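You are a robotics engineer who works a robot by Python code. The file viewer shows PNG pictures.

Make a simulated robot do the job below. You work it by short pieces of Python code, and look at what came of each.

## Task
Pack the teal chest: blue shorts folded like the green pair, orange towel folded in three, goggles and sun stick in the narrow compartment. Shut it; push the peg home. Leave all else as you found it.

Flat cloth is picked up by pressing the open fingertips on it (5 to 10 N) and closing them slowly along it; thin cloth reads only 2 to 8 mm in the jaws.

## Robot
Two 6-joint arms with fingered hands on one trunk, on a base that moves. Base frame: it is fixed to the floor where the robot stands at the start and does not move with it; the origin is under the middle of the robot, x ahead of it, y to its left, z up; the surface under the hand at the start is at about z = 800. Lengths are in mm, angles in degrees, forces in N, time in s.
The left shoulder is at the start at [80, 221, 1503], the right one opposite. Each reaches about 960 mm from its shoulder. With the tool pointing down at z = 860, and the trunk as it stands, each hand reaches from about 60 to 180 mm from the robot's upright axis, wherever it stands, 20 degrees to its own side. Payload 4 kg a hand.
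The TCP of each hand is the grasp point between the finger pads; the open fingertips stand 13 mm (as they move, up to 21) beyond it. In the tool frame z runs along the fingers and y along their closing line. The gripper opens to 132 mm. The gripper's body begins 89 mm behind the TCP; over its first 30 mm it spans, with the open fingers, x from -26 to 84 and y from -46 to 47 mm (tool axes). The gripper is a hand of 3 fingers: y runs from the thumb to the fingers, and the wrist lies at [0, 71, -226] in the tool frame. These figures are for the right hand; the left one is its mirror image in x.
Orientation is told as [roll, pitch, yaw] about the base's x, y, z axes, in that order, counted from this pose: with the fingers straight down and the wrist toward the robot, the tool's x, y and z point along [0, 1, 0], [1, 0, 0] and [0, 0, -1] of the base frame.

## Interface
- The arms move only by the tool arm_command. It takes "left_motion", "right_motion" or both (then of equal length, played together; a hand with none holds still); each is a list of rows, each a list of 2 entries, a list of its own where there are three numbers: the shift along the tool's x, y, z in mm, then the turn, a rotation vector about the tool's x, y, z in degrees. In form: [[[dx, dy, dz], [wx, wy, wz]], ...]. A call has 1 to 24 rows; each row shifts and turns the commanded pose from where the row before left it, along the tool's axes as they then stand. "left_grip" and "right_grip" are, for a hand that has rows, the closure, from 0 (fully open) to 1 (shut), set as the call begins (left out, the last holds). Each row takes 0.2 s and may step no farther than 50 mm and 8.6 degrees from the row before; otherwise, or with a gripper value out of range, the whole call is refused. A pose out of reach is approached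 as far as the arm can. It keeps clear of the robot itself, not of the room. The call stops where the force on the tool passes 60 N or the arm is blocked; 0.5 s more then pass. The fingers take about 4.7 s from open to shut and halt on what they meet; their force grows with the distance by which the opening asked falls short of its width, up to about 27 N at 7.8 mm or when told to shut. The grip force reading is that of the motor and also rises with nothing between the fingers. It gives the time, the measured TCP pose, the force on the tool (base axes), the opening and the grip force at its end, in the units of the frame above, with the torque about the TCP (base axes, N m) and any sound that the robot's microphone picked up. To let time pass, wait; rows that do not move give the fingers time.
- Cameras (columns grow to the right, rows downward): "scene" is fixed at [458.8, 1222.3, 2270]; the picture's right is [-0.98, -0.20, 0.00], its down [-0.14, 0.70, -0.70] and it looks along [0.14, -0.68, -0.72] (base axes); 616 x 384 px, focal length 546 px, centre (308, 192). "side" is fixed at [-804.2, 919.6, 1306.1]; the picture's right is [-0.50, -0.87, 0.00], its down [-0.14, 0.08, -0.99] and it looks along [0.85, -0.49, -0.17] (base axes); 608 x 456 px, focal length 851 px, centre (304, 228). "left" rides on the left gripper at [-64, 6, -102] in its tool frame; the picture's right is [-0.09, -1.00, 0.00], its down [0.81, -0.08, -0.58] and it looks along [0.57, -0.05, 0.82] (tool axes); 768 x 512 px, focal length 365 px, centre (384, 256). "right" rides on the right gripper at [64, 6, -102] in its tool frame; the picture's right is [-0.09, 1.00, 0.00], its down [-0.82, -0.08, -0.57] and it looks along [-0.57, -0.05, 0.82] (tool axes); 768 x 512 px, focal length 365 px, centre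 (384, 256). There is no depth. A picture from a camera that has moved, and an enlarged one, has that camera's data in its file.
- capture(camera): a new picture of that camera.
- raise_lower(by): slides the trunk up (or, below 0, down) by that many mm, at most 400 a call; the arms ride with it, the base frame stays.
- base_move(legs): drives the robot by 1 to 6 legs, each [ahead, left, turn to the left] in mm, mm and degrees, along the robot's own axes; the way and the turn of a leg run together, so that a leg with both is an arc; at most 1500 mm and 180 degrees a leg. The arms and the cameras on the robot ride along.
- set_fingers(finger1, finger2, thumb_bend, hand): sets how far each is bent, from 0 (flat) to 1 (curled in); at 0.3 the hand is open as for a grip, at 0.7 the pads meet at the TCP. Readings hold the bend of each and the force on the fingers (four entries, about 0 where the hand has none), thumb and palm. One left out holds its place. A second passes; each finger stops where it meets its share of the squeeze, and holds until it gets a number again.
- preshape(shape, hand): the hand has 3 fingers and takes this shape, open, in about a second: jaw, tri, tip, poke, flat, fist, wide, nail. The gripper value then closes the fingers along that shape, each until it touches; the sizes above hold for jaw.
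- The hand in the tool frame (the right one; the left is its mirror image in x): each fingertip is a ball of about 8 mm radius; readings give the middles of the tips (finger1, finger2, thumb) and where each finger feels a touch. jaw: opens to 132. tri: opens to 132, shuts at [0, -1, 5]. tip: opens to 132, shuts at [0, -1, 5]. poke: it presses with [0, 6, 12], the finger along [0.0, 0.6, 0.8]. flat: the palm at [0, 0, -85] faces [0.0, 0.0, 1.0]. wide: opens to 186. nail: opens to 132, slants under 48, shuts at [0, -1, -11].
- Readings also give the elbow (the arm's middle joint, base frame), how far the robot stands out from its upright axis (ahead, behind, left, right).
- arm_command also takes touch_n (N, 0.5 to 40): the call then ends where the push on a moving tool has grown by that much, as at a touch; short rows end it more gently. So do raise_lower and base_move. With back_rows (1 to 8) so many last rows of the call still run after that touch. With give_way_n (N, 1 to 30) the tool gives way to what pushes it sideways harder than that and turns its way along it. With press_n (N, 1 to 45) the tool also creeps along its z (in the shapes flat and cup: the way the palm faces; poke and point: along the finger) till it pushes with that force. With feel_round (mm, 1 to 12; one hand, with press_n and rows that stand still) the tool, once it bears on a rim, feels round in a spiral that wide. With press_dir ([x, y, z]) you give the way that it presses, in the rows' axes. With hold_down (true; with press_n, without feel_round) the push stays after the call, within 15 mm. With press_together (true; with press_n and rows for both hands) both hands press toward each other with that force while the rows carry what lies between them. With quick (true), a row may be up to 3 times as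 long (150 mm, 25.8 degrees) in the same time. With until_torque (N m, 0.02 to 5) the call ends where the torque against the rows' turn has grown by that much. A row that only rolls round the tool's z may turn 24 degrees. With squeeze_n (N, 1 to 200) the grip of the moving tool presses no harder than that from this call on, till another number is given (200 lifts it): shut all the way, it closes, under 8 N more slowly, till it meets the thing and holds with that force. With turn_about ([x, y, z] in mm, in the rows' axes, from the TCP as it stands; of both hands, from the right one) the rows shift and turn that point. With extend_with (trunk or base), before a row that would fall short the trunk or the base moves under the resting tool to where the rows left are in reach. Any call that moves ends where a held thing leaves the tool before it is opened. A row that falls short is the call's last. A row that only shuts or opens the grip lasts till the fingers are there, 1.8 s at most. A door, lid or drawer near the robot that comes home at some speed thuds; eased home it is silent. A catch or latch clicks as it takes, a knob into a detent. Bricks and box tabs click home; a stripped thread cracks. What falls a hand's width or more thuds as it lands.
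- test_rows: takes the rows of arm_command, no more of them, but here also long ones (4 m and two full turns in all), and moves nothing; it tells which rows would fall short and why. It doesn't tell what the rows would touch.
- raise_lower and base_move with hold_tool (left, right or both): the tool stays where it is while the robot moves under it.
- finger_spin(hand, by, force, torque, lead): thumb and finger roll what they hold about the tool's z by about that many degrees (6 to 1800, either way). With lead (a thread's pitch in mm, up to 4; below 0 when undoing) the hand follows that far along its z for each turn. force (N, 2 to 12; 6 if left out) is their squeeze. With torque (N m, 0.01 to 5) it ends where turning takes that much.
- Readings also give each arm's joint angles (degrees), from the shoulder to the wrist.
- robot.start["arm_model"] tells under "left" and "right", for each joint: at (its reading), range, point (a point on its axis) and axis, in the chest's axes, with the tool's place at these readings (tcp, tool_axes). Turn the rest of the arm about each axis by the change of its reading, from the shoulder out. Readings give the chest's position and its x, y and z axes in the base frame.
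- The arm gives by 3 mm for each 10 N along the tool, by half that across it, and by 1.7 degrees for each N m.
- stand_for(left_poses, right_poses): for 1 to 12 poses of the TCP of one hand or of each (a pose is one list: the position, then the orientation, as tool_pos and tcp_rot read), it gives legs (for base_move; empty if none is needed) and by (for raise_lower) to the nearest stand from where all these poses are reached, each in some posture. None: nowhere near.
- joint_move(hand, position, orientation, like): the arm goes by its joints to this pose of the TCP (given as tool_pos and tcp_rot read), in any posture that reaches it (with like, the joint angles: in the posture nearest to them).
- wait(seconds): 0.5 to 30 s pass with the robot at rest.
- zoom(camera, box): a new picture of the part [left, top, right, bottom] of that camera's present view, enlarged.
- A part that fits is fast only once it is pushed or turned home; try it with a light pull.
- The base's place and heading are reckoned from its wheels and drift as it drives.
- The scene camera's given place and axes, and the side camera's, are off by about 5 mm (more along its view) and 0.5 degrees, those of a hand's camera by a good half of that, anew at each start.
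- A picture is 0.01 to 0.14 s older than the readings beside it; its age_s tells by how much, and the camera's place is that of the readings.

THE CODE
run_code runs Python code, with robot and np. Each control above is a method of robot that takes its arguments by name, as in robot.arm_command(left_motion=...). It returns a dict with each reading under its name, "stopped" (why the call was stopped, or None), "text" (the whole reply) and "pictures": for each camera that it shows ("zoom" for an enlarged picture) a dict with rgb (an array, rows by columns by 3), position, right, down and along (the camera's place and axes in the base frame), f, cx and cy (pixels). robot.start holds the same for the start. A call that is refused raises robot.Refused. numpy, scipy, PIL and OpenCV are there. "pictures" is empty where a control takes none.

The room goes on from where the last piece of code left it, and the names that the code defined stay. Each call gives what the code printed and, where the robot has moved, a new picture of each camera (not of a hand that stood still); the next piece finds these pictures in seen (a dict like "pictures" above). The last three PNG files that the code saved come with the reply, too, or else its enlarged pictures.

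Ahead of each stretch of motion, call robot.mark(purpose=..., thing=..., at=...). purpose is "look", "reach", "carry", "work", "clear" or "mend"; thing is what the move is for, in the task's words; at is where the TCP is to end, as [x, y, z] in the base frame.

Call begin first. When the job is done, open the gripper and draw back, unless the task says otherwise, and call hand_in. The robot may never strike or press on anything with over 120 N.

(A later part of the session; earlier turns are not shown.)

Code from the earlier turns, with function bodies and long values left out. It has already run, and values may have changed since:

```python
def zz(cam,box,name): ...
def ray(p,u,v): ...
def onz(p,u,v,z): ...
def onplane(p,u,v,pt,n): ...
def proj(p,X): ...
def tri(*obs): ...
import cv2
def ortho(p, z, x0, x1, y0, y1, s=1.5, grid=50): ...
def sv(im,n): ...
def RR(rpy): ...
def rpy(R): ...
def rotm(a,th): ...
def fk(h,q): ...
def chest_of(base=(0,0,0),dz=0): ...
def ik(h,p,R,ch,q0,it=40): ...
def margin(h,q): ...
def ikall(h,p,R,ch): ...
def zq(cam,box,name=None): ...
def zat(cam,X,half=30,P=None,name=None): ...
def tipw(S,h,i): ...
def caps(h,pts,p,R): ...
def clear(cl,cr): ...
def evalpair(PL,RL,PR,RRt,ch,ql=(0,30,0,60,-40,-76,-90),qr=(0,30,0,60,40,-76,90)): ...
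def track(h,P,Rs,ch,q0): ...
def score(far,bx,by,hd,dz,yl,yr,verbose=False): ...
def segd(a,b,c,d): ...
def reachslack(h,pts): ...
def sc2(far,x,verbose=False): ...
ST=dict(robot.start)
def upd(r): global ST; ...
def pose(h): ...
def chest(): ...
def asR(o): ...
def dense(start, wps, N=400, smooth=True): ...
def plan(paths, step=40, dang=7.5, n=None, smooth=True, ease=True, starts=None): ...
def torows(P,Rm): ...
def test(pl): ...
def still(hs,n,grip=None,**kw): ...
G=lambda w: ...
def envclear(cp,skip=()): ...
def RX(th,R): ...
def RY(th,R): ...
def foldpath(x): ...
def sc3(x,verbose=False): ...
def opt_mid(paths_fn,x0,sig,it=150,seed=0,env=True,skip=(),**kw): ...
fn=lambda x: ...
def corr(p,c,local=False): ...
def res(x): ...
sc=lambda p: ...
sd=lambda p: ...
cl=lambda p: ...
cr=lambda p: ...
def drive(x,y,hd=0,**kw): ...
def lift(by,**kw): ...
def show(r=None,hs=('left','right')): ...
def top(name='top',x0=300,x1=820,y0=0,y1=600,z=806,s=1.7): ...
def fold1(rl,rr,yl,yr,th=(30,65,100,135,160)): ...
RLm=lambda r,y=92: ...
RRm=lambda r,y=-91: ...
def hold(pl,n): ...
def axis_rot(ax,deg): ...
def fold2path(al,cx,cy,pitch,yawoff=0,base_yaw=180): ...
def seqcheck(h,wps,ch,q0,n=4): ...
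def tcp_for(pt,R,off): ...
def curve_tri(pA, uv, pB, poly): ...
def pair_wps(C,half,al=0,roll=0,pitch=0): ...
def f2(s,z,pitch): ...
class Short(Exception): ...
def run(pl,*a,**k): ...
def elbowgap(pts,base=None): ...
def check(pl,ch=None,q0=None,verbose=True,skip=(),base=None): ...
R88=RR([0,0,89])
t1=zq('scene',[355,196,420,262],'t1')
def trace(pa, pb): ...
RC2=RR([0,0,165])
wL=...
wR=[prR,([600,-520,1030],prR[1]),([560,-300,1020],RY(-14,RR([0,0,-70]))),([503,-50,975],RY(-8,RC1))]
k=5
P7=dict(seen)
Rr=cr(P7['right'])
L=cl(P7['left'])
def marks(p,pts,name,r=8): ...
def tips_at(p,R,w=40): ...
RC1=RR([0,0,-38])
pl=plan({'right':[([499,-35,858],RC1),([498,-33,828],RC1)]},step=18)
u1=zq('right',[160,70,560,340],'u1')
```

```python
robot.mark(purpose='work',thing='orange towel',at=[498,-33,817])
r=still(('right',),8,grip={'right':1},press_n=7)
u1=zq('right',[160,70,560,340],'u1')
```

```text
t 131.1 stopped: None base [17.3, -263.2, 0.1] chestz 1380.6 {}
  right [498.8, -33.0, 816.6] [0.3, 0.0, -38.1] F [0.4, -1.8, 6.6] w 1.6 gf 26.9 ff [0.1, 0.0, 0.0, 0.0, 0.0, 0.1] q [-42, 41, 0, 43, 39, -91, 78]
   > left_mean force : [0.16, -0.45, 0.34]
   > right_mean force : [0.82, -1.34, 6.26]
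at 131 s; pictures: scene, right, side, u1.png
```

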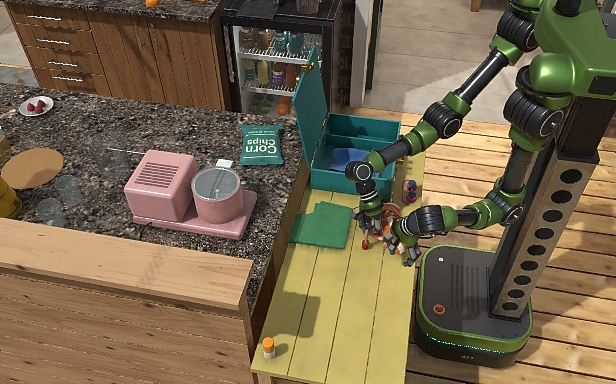

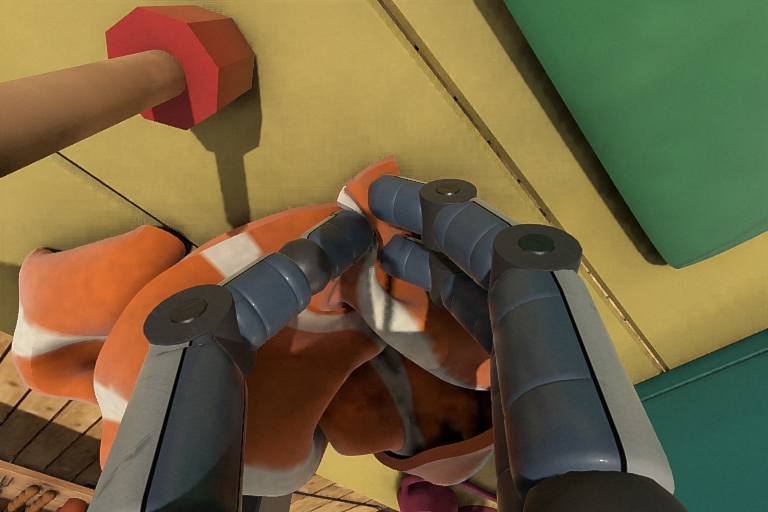

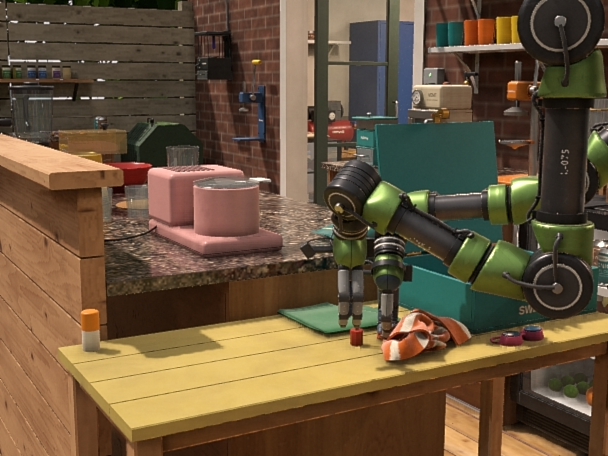

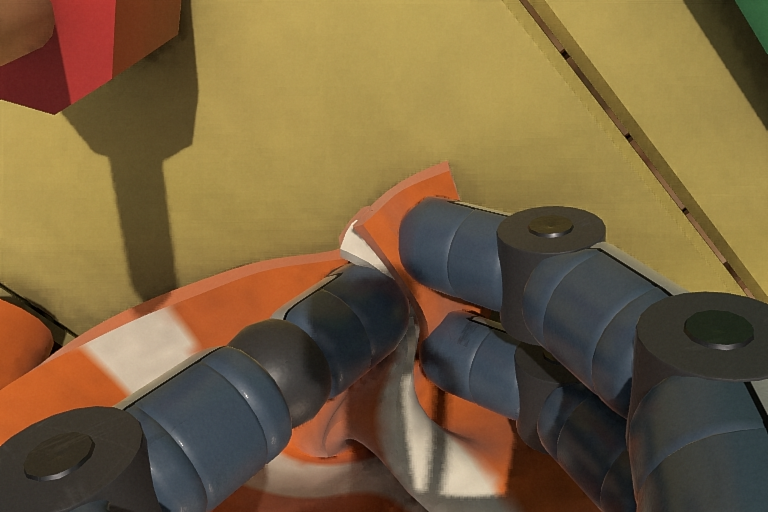

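```python
pl=plan({'right':[([502,-45,850],RC1),([512,-72,880],RY(-3,RR([0,0,-42])))],'left':[([390,95,892],RR([0,0,157])),([396,52,878],RC2)]},step=16);o,q=check(pl)
robot.mark(purpose='reach',thing='orange towel',at=[401,26,820])
r=run(pl)
t2=zq('side',[370,280,480,372],'t2');t4=zq('scene',[345,190,430,270],'t4')
```

```text
rows 6 L err 0 marg 17 dq 4 | R err 0 marg 14 dq 5 | clear 70 at 6 env (20, 'peg', 5, 'right', 1) elbow 45 qend {'left': [26, -17, 0, 129, 25, -80, 142], 'right': [-38, 34, 0, 65, 38, -101, 87]}
t 132.9 stopped: None base [17.3, -263.2, 0.1] chestz 1380.6 {}
  right [510.8, -73.0, 877.0] [1.4, -2.1, -41.9] F [-0.2, 0.0, -0.1] w 1.6 gf 26.7 ff [0.1, 0.1, 0.1, 0.1, 0.0, 0.0] q [-39, 33, 0, 66, 38, -102, 87]
  left [396.3, 52.4, 877.8] [-0.4, 0.3, 164.8] F [0.0, -0.4, 0.8] w 41.2 gf 0.0 ff [0.1, 0.0, 0.0, 0.1, 0.0, 0.1] q [26, -18, 0, 130, 25, -80, 142]
at 133 s; pictures: scene, right, left, side, t2.png, t4.png
```

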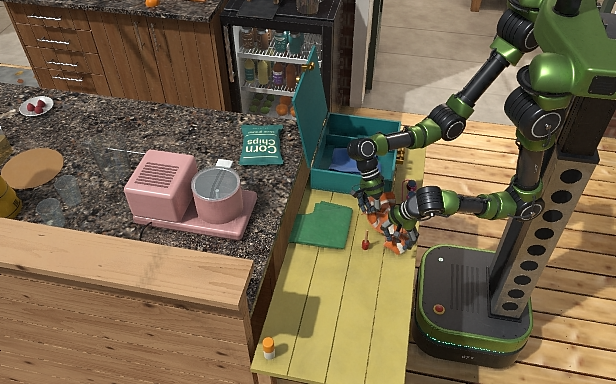

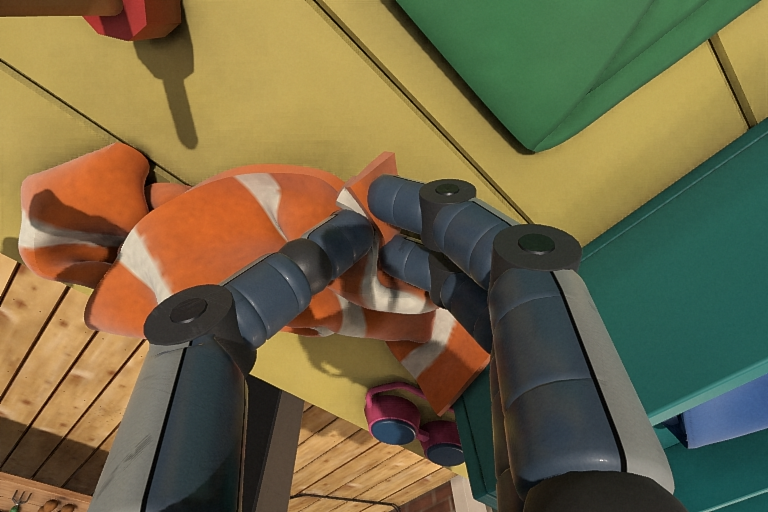

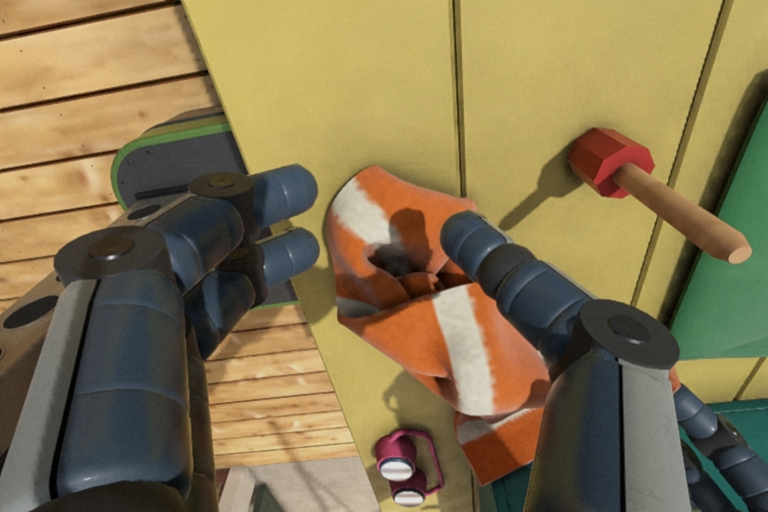

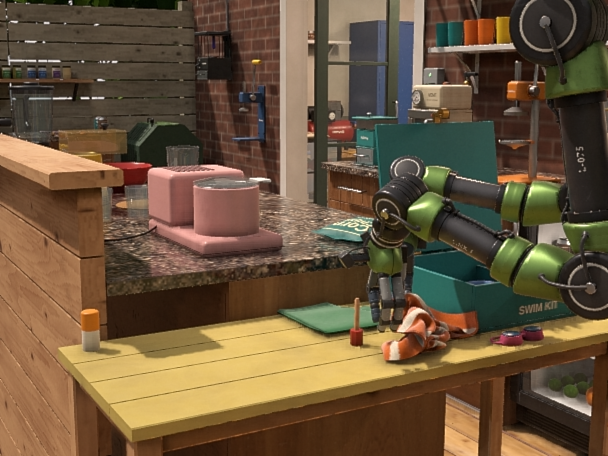

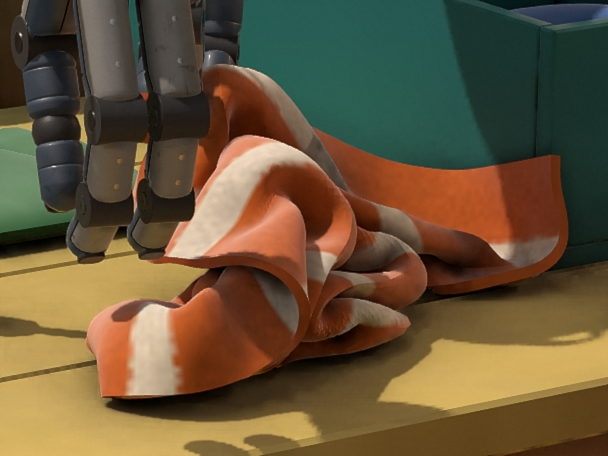

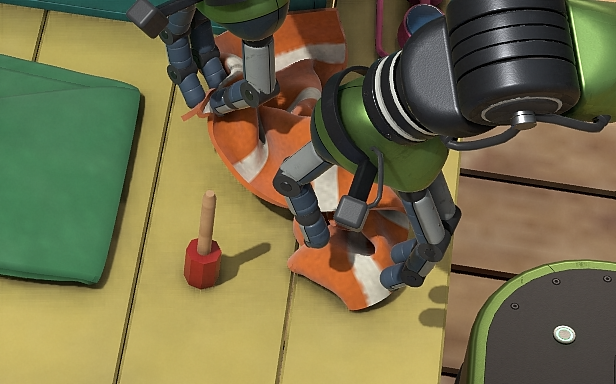

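```python
u1=cl(zq('left',[290,130,530,340]))
def tipsL(p,R,w=40): return [np.array(p,float)+R@np.array(t) for t in([-12,w/2+8,13],[12,w/2+8,13],[0,-w/2-8,13])]
marks(u1,tipsL([402,25,820],RC2,41),'u1')
u2=cr(zq('right',[0,110,220,300]));marks(u2,tipsL([402,25,820],RC2,41),'u2')
print(onz(cl(seen['left']),372,166,806),onz(cl(seen['left']),470,203,809))
```

```text
[391.18  48.64 806.  ] [438.24  21.01 809.  ]
at 133 s; pictures: u1.png, u2.png
```

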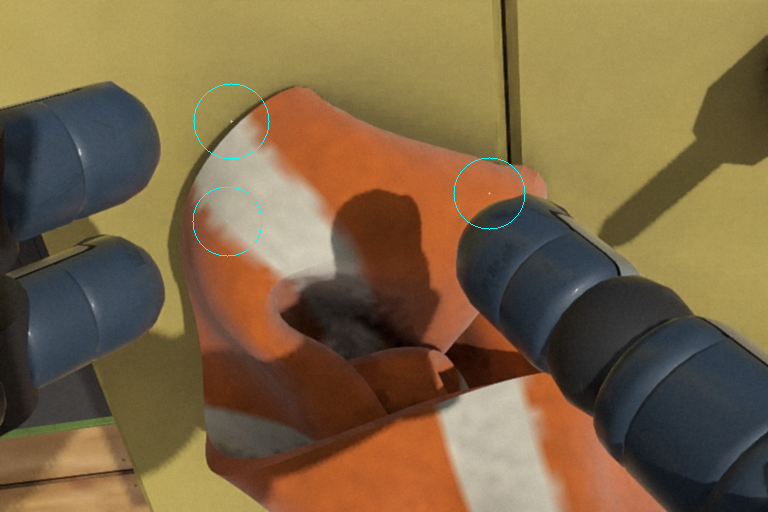

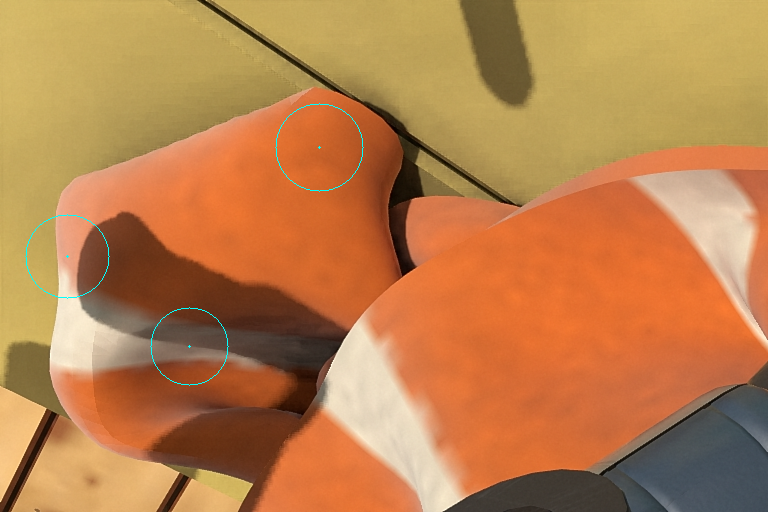

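```python
pl=plan({'left':[([401,30,850],RC2),([402,26,830],RC2)]},step=18);o,q=check(pl)
r=run(pl)
r=still(('left',),10,press_n=8)
u1=zq('left',[250,100,530,340],'u1')
robot.mark(purpose='work',thing='orange towel',at=[402,26,818])
r=still(('left',),8,grip={'left':1},press_n=8)
u2=zq('left',[250,100,530,340],'u2');t2=zq('side',[370,280,480,372],'t2')
```

```text
rows 4 L err 0 marg 19 dq 3 | R err 0 marg 13 dq 0 | clear 53 at 3 env (52, 'peg', 3, 'left', 4) elbow 42 qend {'left': [20, -19, 0, 122, 23, -70, 144], 'right': [-38, 34, 0, 64, 38, -102, 87]}
t 134.4 stopped: None base [17.3, -263.2, 0.1] chestz 1380.6 {}
  left [402.1, 25.2, 830.2] [0.4, 0.0, 165.2] F [-0.3, -0.6, 0.9] w 41.2 gf 0.1 ff [0.0, 0.0, 0.0, 0.1, 0.0, 0.0] q [20, -20, 0, 123, 23, -70, 144]
t 136.8 stopped: None base [17.3, -263.2, 0.1] chestz 1380.6 {}
  left [402.8, 24.9, 818.1] [0.3, 0.4, 165.2] F [-0.4, -0.8, 6.9] w 39.0 gf 0.0 ff [0.1, 0.0, 0.1, 0.1, 0.0, 0.0] q [20, -20, 0, 121, 24, -68, 143]
   > left_mean force : [-0.18, -0.86, 2.63]
   > right_mean force : [-0.25, -0.02, -0.1]
t 140.8 stopped: None base [17.3, -263.2, 0.1] chestz 1380.6 {}
  left [401.9, 25.1, 816.3] [0.3, 0.2, 165.2] F [-1.1, -1.7, 8.3] w 6.0 gf 26.9 ff [0.0, 0.1, 0.1, 0.0, 0.0, 0.1] q [20, -20, 0, 121, 24, -68, 143]
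   > left_mean force : [-0.76, -0.81, 6.9]
   > right_mean force : [-0.2, -0.07, -0.12]
at 141 s; pictures: scene, left, side, u1.png, u2.png, t2.png
```

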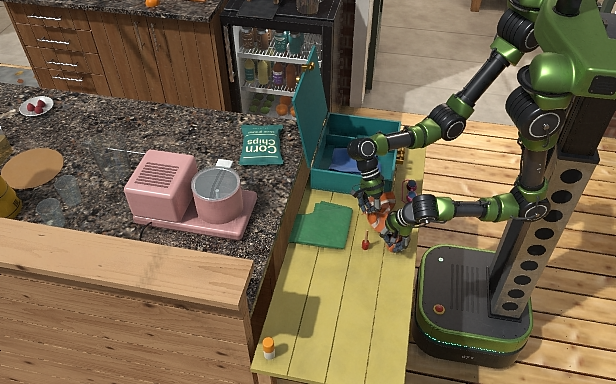

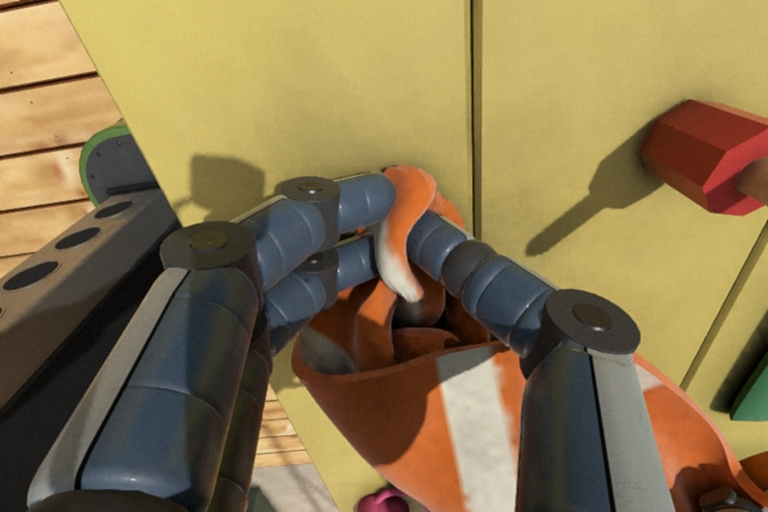

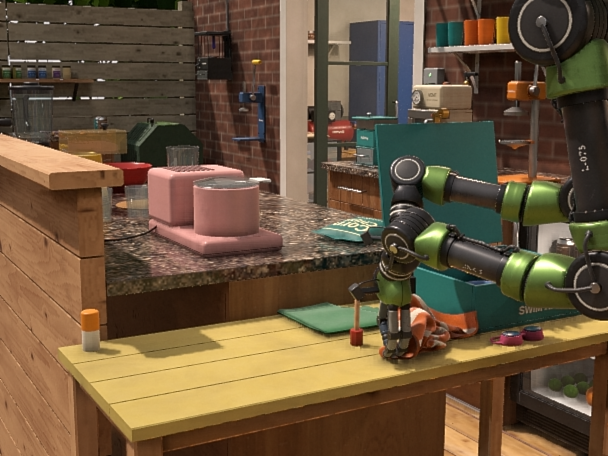

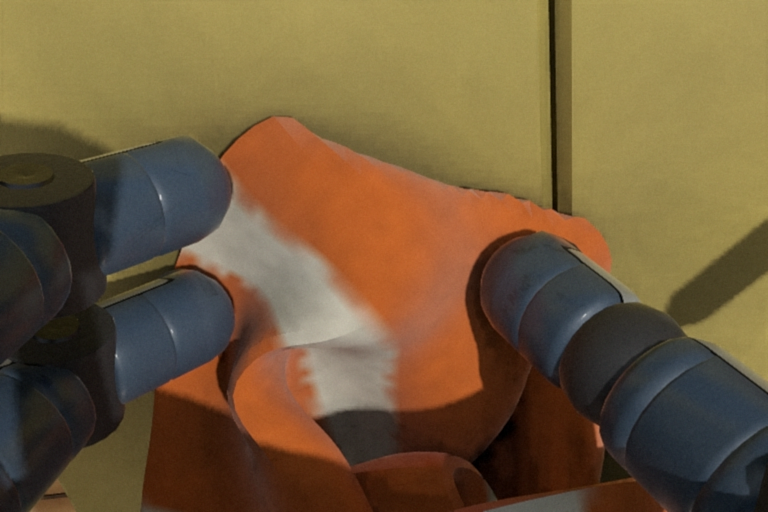

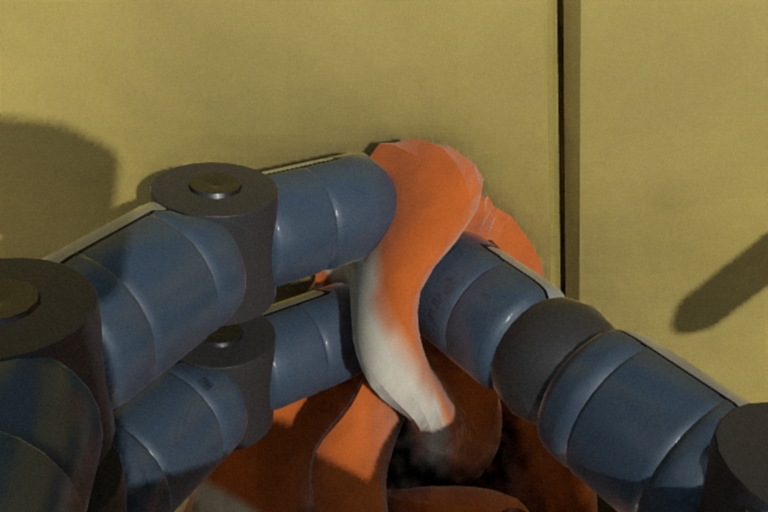

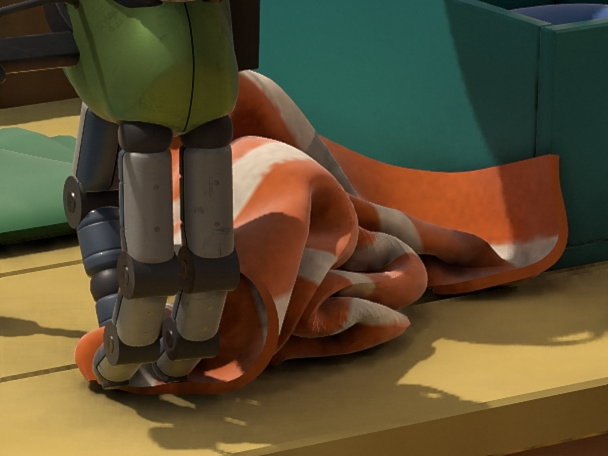

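```python
wR=[([485,-95,930],RY(-10,RR([0,0,-55]))),([430,-150,985],RY(-18,RR([0,0,-78])))]
wL=[([402,32,900],RY(-3,RR([0,0,158]))),([420,70,985],RY(-18,RR([0,0,135])))]
pl=plan({'left':wL,'right':wR},step=25,dang=6);o,q=check(pl);print(o[:,[0,1,3,4,6]].round().T)
```

```text
rows 8 L err 0 marg 9 dq 6 | R err 0 marg 13 dq 8 | clear 51 at 3 env (55, 'peg', 4, 'left', 1) elbow 40 qend {'left': [38, -10, 0, 138, 51, -99, 115], 'right': [-43, 9, 0, 120, 23, -95, 124]}
[[  0.   0.   0.   0.   0.   0.   0.   0.   0.]
 [ 27.  23.  20.  16.  13.  11.   9.   9.   9.]
 [  0.   0.   0.   0.   0.   0.   0.   0.   0.]
 [ 13.  13.  14.  14.  15.  16.  17.  19.  20.]
 [ 60.  55.  52.  51.  55.  67.  84. 104. 124.]]
at 141 s; pictures: none, as the robot has not moved
```

```python
robot.mark(purpose='carry',thing='orange towel',at=[420,70,1105])
r=run(pl)
r=lift(120)
t2=zq('side',[330,170,530,380],'t2');t4=zq('scene',[340,140,450,270],'t4')
```

```text
t 143.1 stopped: None base [17.3, -263.2, 0.1] chestz 1380.6 {}
  left [420.8, 69.9, 982.7] [-12.9, 12.2, 133.5] F [0.4, -0.9, 0.0] w 5.6 gf 27.4 ff [0.0, 0.0, 0.0, 0.0, 0.0, 0.0] q [38, -11, 0, 138, 51, -99, 114]
  right [429.7, -150.1, 984.2] [17.8, -3.7, -78.4] F [0.4, 0.0, -0.6] w 1.2 gf 26.9 ff [0.0, 0.0, 0.0, 0.1, 0.0, 0.0] q [-44, 8, 0, 121, 22, -95, 124]
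t 145.1 stopped: None base [17.3, -263.2, 0.1] chestz 1500.2 {}
  left [419.8, 69.7, 1101.7] [-12.8, 12.2, 133.6] F [0.9, -0.6, 0.2] w 5.6 gf 26.8 ff [0.0, 0.0, 0.0, 0.1, 0.0, 0.1] q [38, -11, 0, 138, 51, -99, 114]
  right [429.5, -150.0, 1102.8] [17.8, -3.7, -78.3] F [-0.6, -0.2, -0.4] w 1.0 gf 26.9 ff [0.0, 0.0, 0.0, 0.1, 0.0, 0.0] q [-44, 8, 0, 121, 22, -95, 124]
at 146 s; pictures: scene, right, left, side, t2.png, t4.png
```

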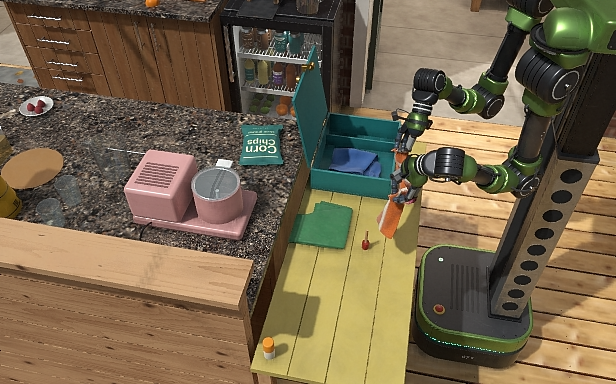

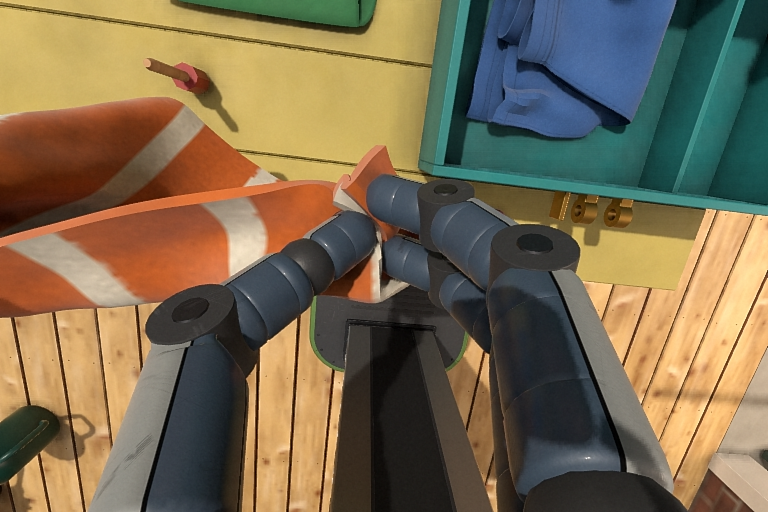

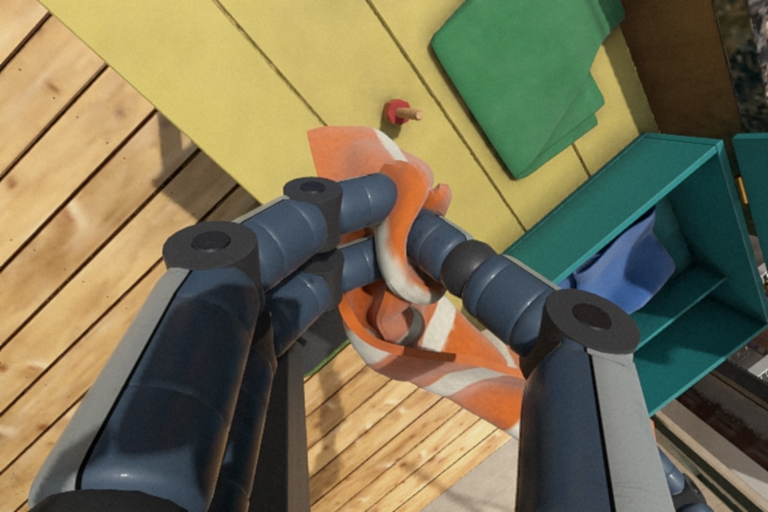

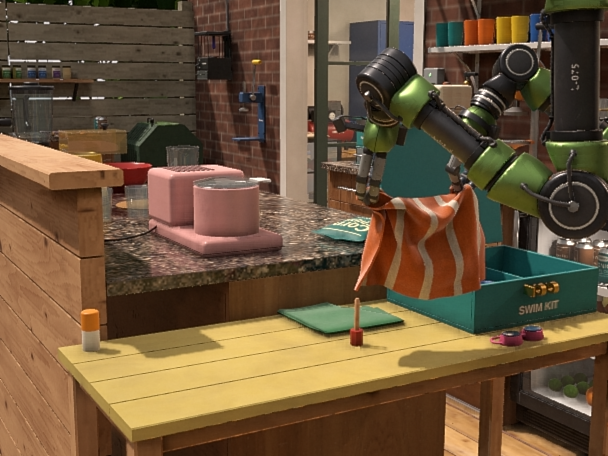

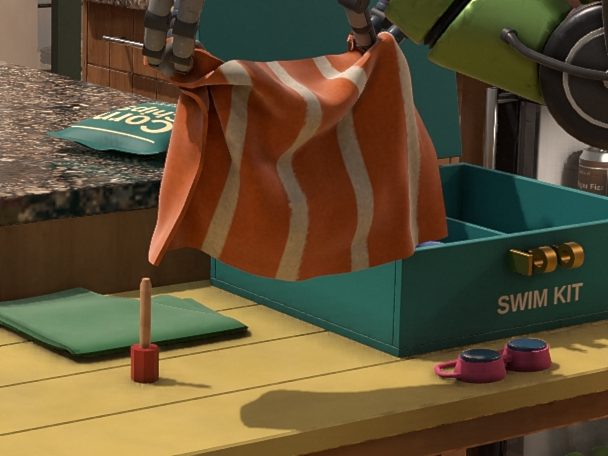

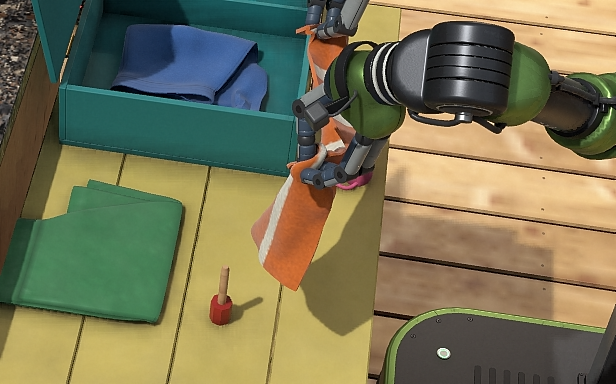

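```python
print('lower left',tri((sd(t2),154,265),(sc(t4),297,290),(cl(seen['left']),308,130)))
ql,qr=ST['left_joint angles'],ST['right_joint angles'];pL,RL_=pose('left');pR,RR_=pose('right')
for d in (0,80,160,223):
    ch=chest_of((17.3,-263.2+d,0),-2)
    ql,e1,tl=ik('left',pL,RL_,ch,ql);qr,e2,tr=ik('right',pR,RR_,ch,qr)
    print(d,round(e1),round(e2),ql.round(),qr.round(),round(clear(caps('left',tl,pL,RL_),caps('right',tr,pR,RR_))),round(elbowgap(tl,(17.3,-263.2+d,0))),round(elbowgap(tr,(17.3,-263.2+d,0))))
```

```text
lower left (array([421.3,  89.1, 931.5]), [4.7, 2.7, 5.1])
0 0 0 [ 38. -11.   0. 138.  51. -99. 114.] [-44.   8.   0. 121.  22. -95. 124.] 124 72 102
80 0 0 [ 22. -18.   0. 144.  42. -89. 122.] [ -34.    2.    0.  129.   28. -100.  118.] 124 46 107
160 0 0 [  0. -20.   0. 146.  28. -79. 136.] [ -21.   -4.    0.  135.   35. -105.  109.] 124 67 107
223 0 0 [-17. -19.   0. 144.  15. -74. 150.] [  -9.   -6.    0.  138.   41. -111.  102.] 124 94 103
at 146 s; pictures: none, as the robot has not moved
```

```python
robot.mark(purpose='carry',thing='orange towel',at=[295,400,1102])
r=drive(-108,67)
assert not r['stopped']
r=drive(-128,290,hold_tool='both')
t2=zq('side',[60,170,330,430],'t2')
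```

```text
t 148.6 stopped: None base [-104.0, 68.0, 0.1] chestz 1500.1 {}
  left [295.3, 404.4, 1102.2] [-12.9, 12.3, 133.9] F [0.6, -0.9, 0.1] w 5.6 gf 27.6 ff [0.0, 0.0, 0.0, 0.0, 0.1, 0.0] q [38, -11, 0, 139, 51, -99, 114]
  right [305.1, 184.7, 1104.3] [17.8, -3.7, -78.5] F [-0.1, -0.2, -0.5] w 0.8 gf 27.0 ff [0.0, 0.1, 0.1, 0.1, 0.0, 0.0] q [-44, 8, 0, 121, 22, -95, 124]
t 154.0 stopped: None base [-131.0, 290.0, 0.3] chestz 1500.1 {}
  left [297.3, 402.2, 1102.8] [-12.9, 12.1, 133.8] F [0.3, -0.6, -0.1] w 5.6 gf 26.6 ff [0.0, 0.0, 0.0, 0.0, 0.0, 0.0] q [-15, -15, 0, 142, 16, -76, 149]
  right [306.2, 183.0, 1104.4] [17.7, -3.5, -78.6] F [-0.4, 0.1, -0.5] w 0.6 gf 27.0 ff [0.0, 0.1, 0.0, 0.1, 0.0, 0.0] q [-8, -3, 0, 135, 41, -111, 102]
at 154 s; pictures: scene, right, left, side, t2.png
```

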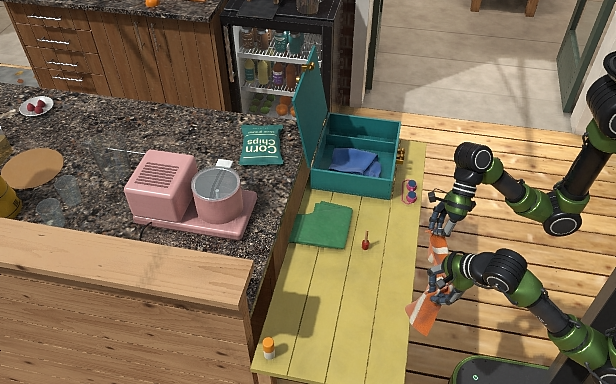

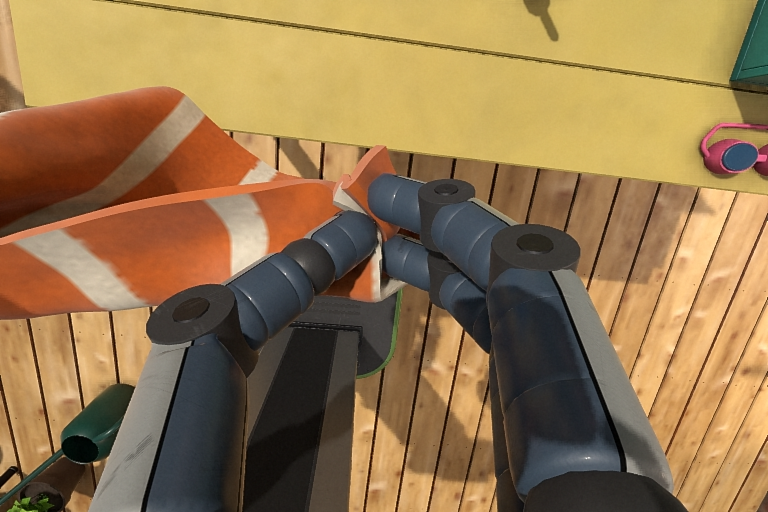

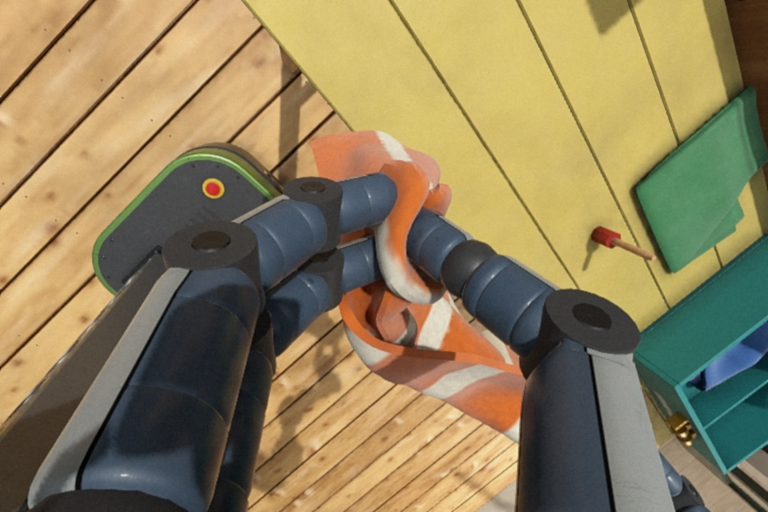

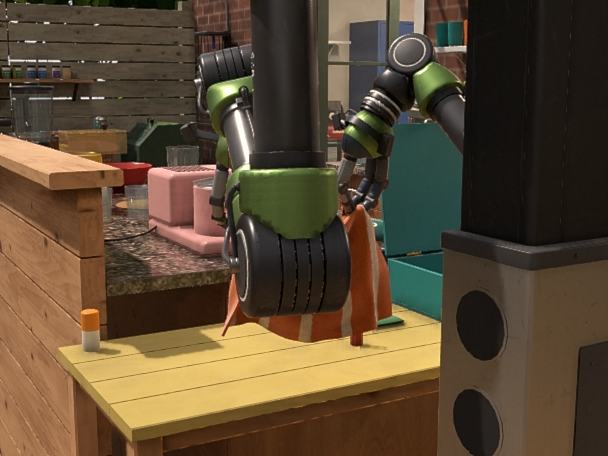

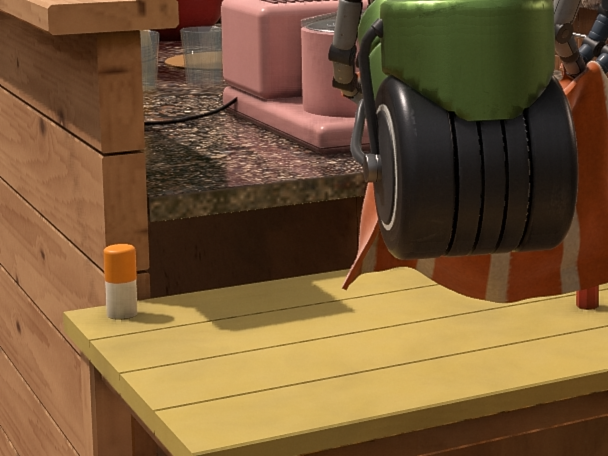

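```python
pl=plan({'left':[([295,420,1035],RY(-18,RR([0,0,112])))],'right':[([295,168,1035],RY(-18,RR([0,0,-88])))]},step=15,dang=4);o,q=check(pl)
r=run(pl,tail=2)
t2=zq('side',[170,170,430,400],'t2');t4=zq('scene',[380,220,480,350],'t4')
```

```text
rows 6 L err 0 marg 7 dq 6 | R err 0 marg 6 dq 3 | clear 123 at 0 env (233, 'peg', 4, 'right', 6) elbow 81 qend {'left': [-6, -17, 0, 132, 34, -79, 116], 'right': [-5, -12, 0, 129, 38, -95, 99]}
t 157.8 stopped: None base [-131.0, 289.9, 0.3] chestz 1500.1 {}
  left [294.4, 421.1, 1034.8] [-16.9, 6.7, 111.0] F [0.9, -1.5, -0.3] w 5.6 gf 26.8 ff [0.1, 0.0, 0.0, 0.1, 0.0, 0.0] q [-6, -17, 0, 132, 34, -78, 116]
  right [294.9, 168.8, 1035.4] [18.2, -0.8, -87.8] F [-0.2, 0.7, -0.2] w 0.8 gf 27.1 ff [0.1, 0.0, 0.0, 0.0, 0.1, 0.0] q [-6, -12, 0, 130, 38, -96, 98]
   > left_mean force : [0.64, -1.51, -0.22]
   > right_mean force : [-0.03, 0.78, -0.07]
at 158 s; pictures: scene, right, left, side, t2.png, t4.png
```

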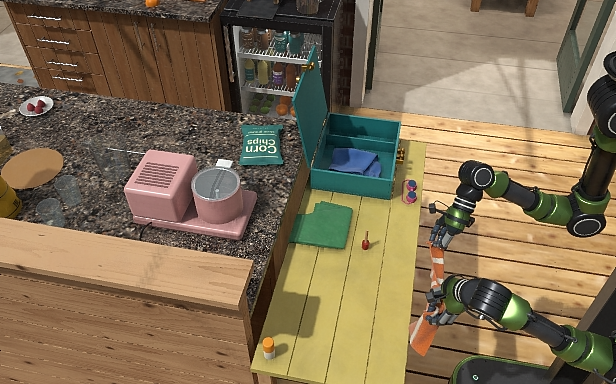

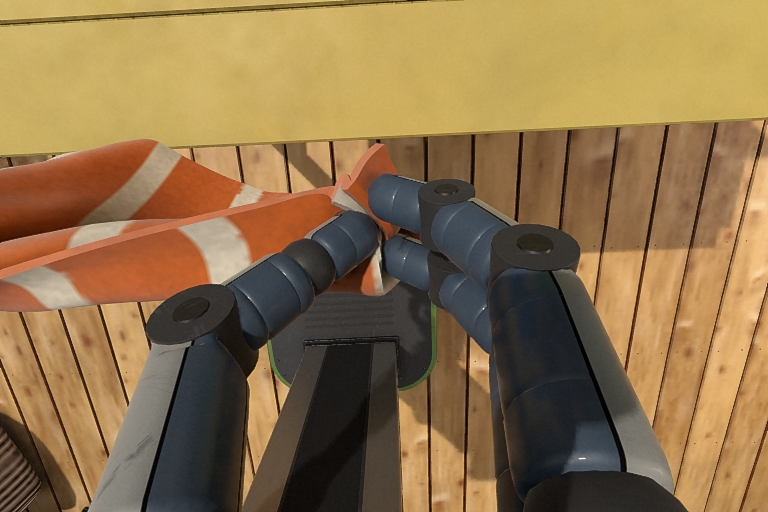

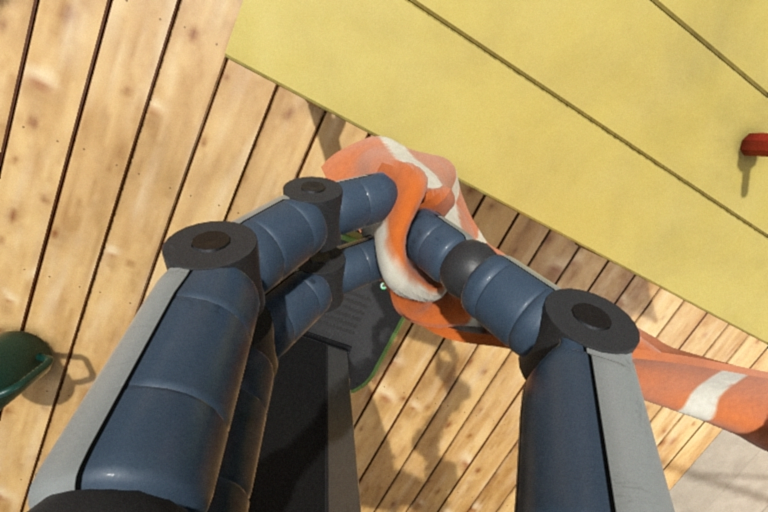

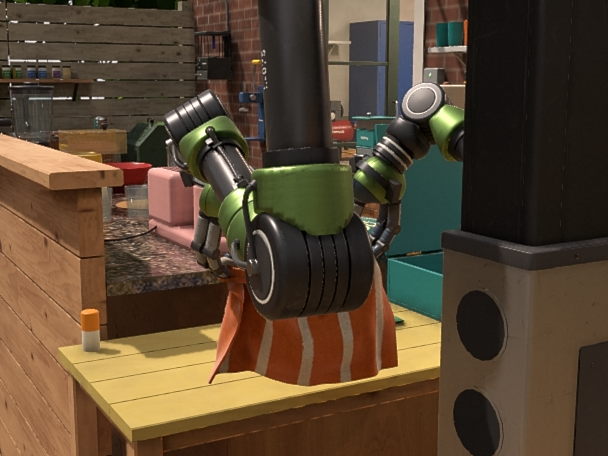

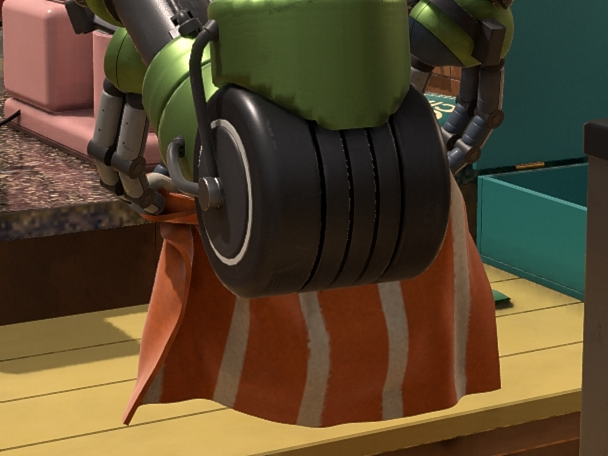

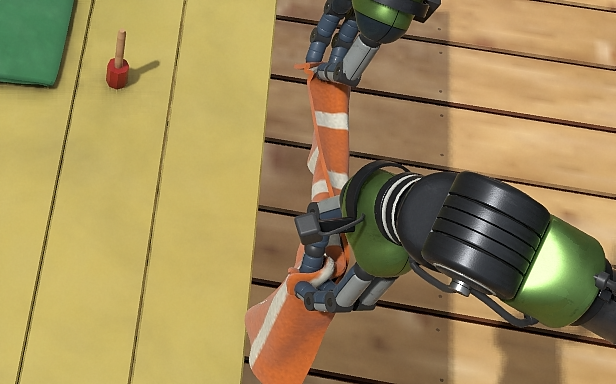

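```python
robot.mark(purpose='carry',thing='orange towel',at=[615,420,828])
pl=plan({'left':[([283,419,1005],RY(-18,RR([0,0,114])))],'right':[([283,169,1005],RY(-18,RR([0,0,-88])))]},step=20);o,q=check(pl)
r=run(pl)
r=lift(-140)
wl=[([380,419,852],RY(-15,RR([0,0,118]))),([520,419,845],RY(-10,RR([0,0,122]))),([615,419,830],RY(-4,RR([0,0,125])))]
wr=[([380,169,852],RY(-15,RR([0,0,-88]))),([520,169,845],RY(-10,RR([0,0,-90]))),([615,169,830],RY(-4,RR([0,0,-90])))]
pl=plan({'left':wl,'right':wr},step=25);o,q=check(pl)
assert o[:,[0,3]].max()<1
r=run(pl);top(y0=-50,y1=550)
t2=zq('side',[100,270,400,420],'t2')
```

```text
rows 2 L err 0 marg 17 dq 3 | R err 0 marg 19 dq 2 | clear 154 at 2 env (229, 'peg', 4, 'right', 2) elbow 79 qend {'left': [-7, -20, 0, 129, 34, -72, 115], 'right': [-6, -15, 0, 127, 38, -91, 95]}
t 159.5 stopped: None base [-131.0, 289.9, 0.3] chestz 1500.1 {}
  left [282.9, 419.3, 1005.1] [-16.6, 7.2, 112.8] F [0.9, -1.1, -0.1] w 5.6 gf 27.2 ff [0.0, 0.1, 0.0, 0.0, 0.1, 0.0] q [-7, -21, 0, 130, 34, -72, 115]
  right [282.3, 169.0, 1004.4] [18.1, -0.3, -88.2] F [0.3, 0.4, -0.3] w 0.8 gf 27.1 ff [0.0, 0.0, 0.0, 0.0, 0.0, 0.0] q [-6, -16, 0, 128, 38, -90, 95]
t 161.7 stopped: None base [-131.0, 289.9, 0.3] chestz 1359.3 {}
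  left [282.7, 419.2, 865.3] [-16.5, 7.2, 112.9] F [0.9, -1.1, -0.3] w 5.6 gf 27.1 ff [0.0, 0.1, 0.0, 0.0, 0.1, 0.1] q [-7, -21, 0, 130, 34, -72, 115]
  right [282.7, 168.8, 864.9] [18.0, -0.4, -88.2] F [-0.3, -0.1, 0.1] w 0.8 gf 26.9 ff [0.1, 0.0, 0.1, 0.0, 0.0, 0.1] q [-6, -16, 0, 128, 38, -91, 95]
rows 14 L err 0 marg 20 dq 10 | R err 0 marg 5 dq 24 | clear 154 at 7 env (56, 'sun', 5, 'left', 14) elbow 81 qend {'left': [-3, 41, 0, 47, 35, -62, 118], 'right': [-2, 57, 0, 17, 42, -73, 79]}
t 166.2 stopped: None base [-131.0, 289.9, 0.3] chestz 1359.7 {}
  left [614.9, 418.8, 829.5] [-3.3, 2.4, 124.9] F [0.7, -1.0, 0.1] w 5.4 gf 27.2 ff [0.0, 0.0, 0.0, 0.0, 0.0, 0.0] q [-4, 39, 0, 51, 34, -63, 119]
  right [614.7, 168.4, 829.5] [3.8, -0.3, -90.1] F [-0.3, 0.0, 0.3] w 0.6 gf 26.9 ff [0.0, 0.0, 0.0, 0.0, 0.0, 0.0] q [-2, 51, 0, 30, 41, -78, 83]
at 166 s; pictures: scene, right, left, side, top.png, t2.png
```

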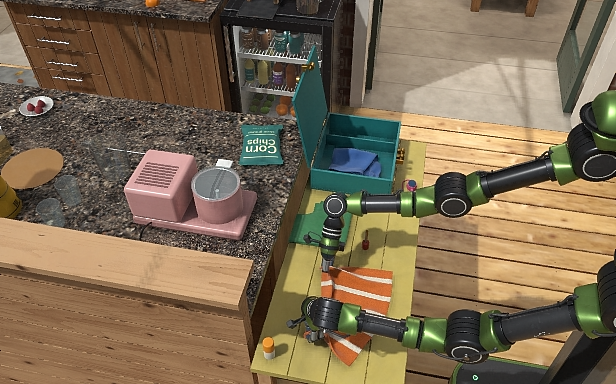

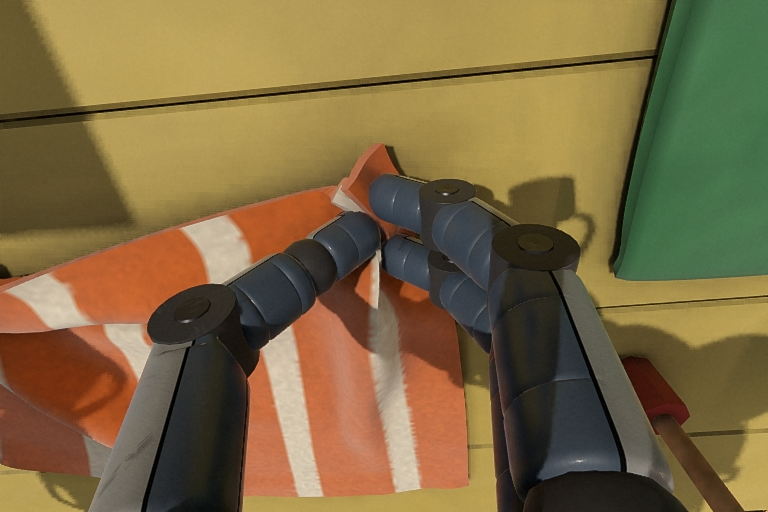

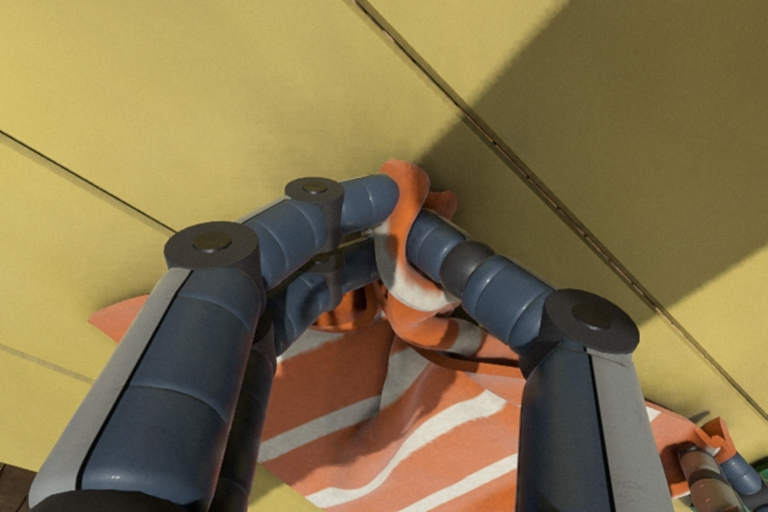

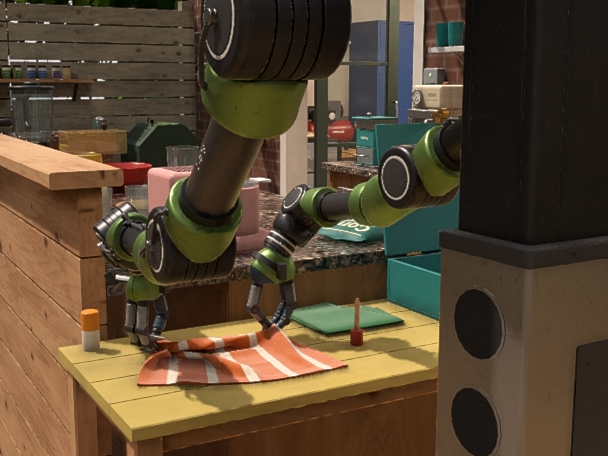

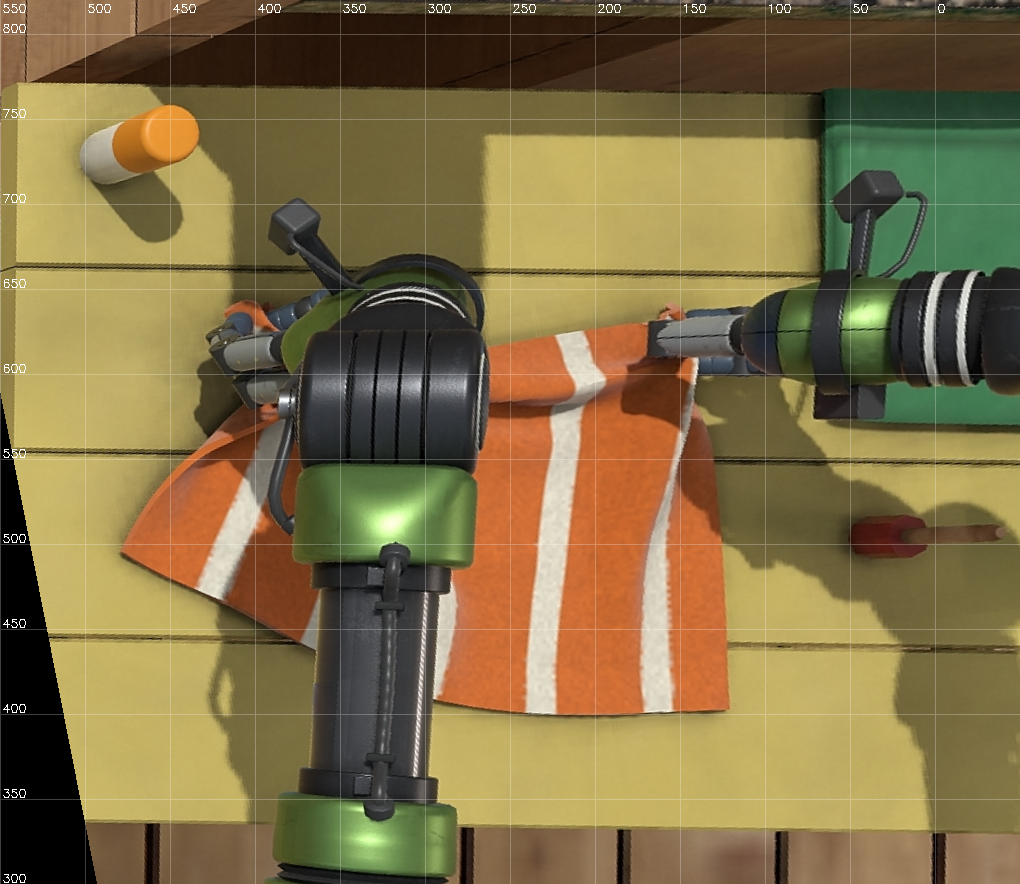

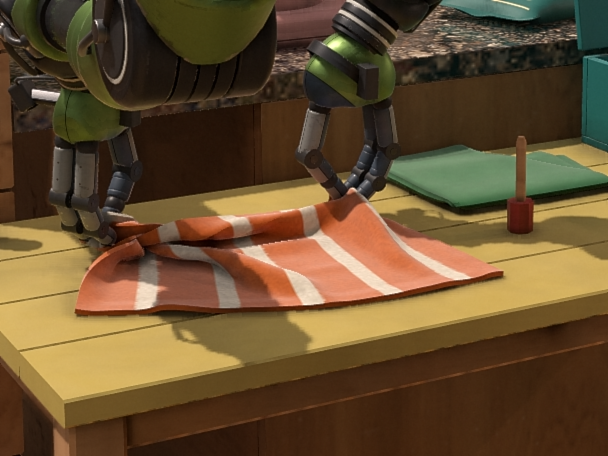

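```python
t2=zq('side',[130,320,240,395],'t2');u1=zq('left',[230,140,580,420],'u1');u2=zq('right',[0,180,260,500],'u2')
```

```text
at 166 s; pictures: t2.png, u1.png, u2.png
```

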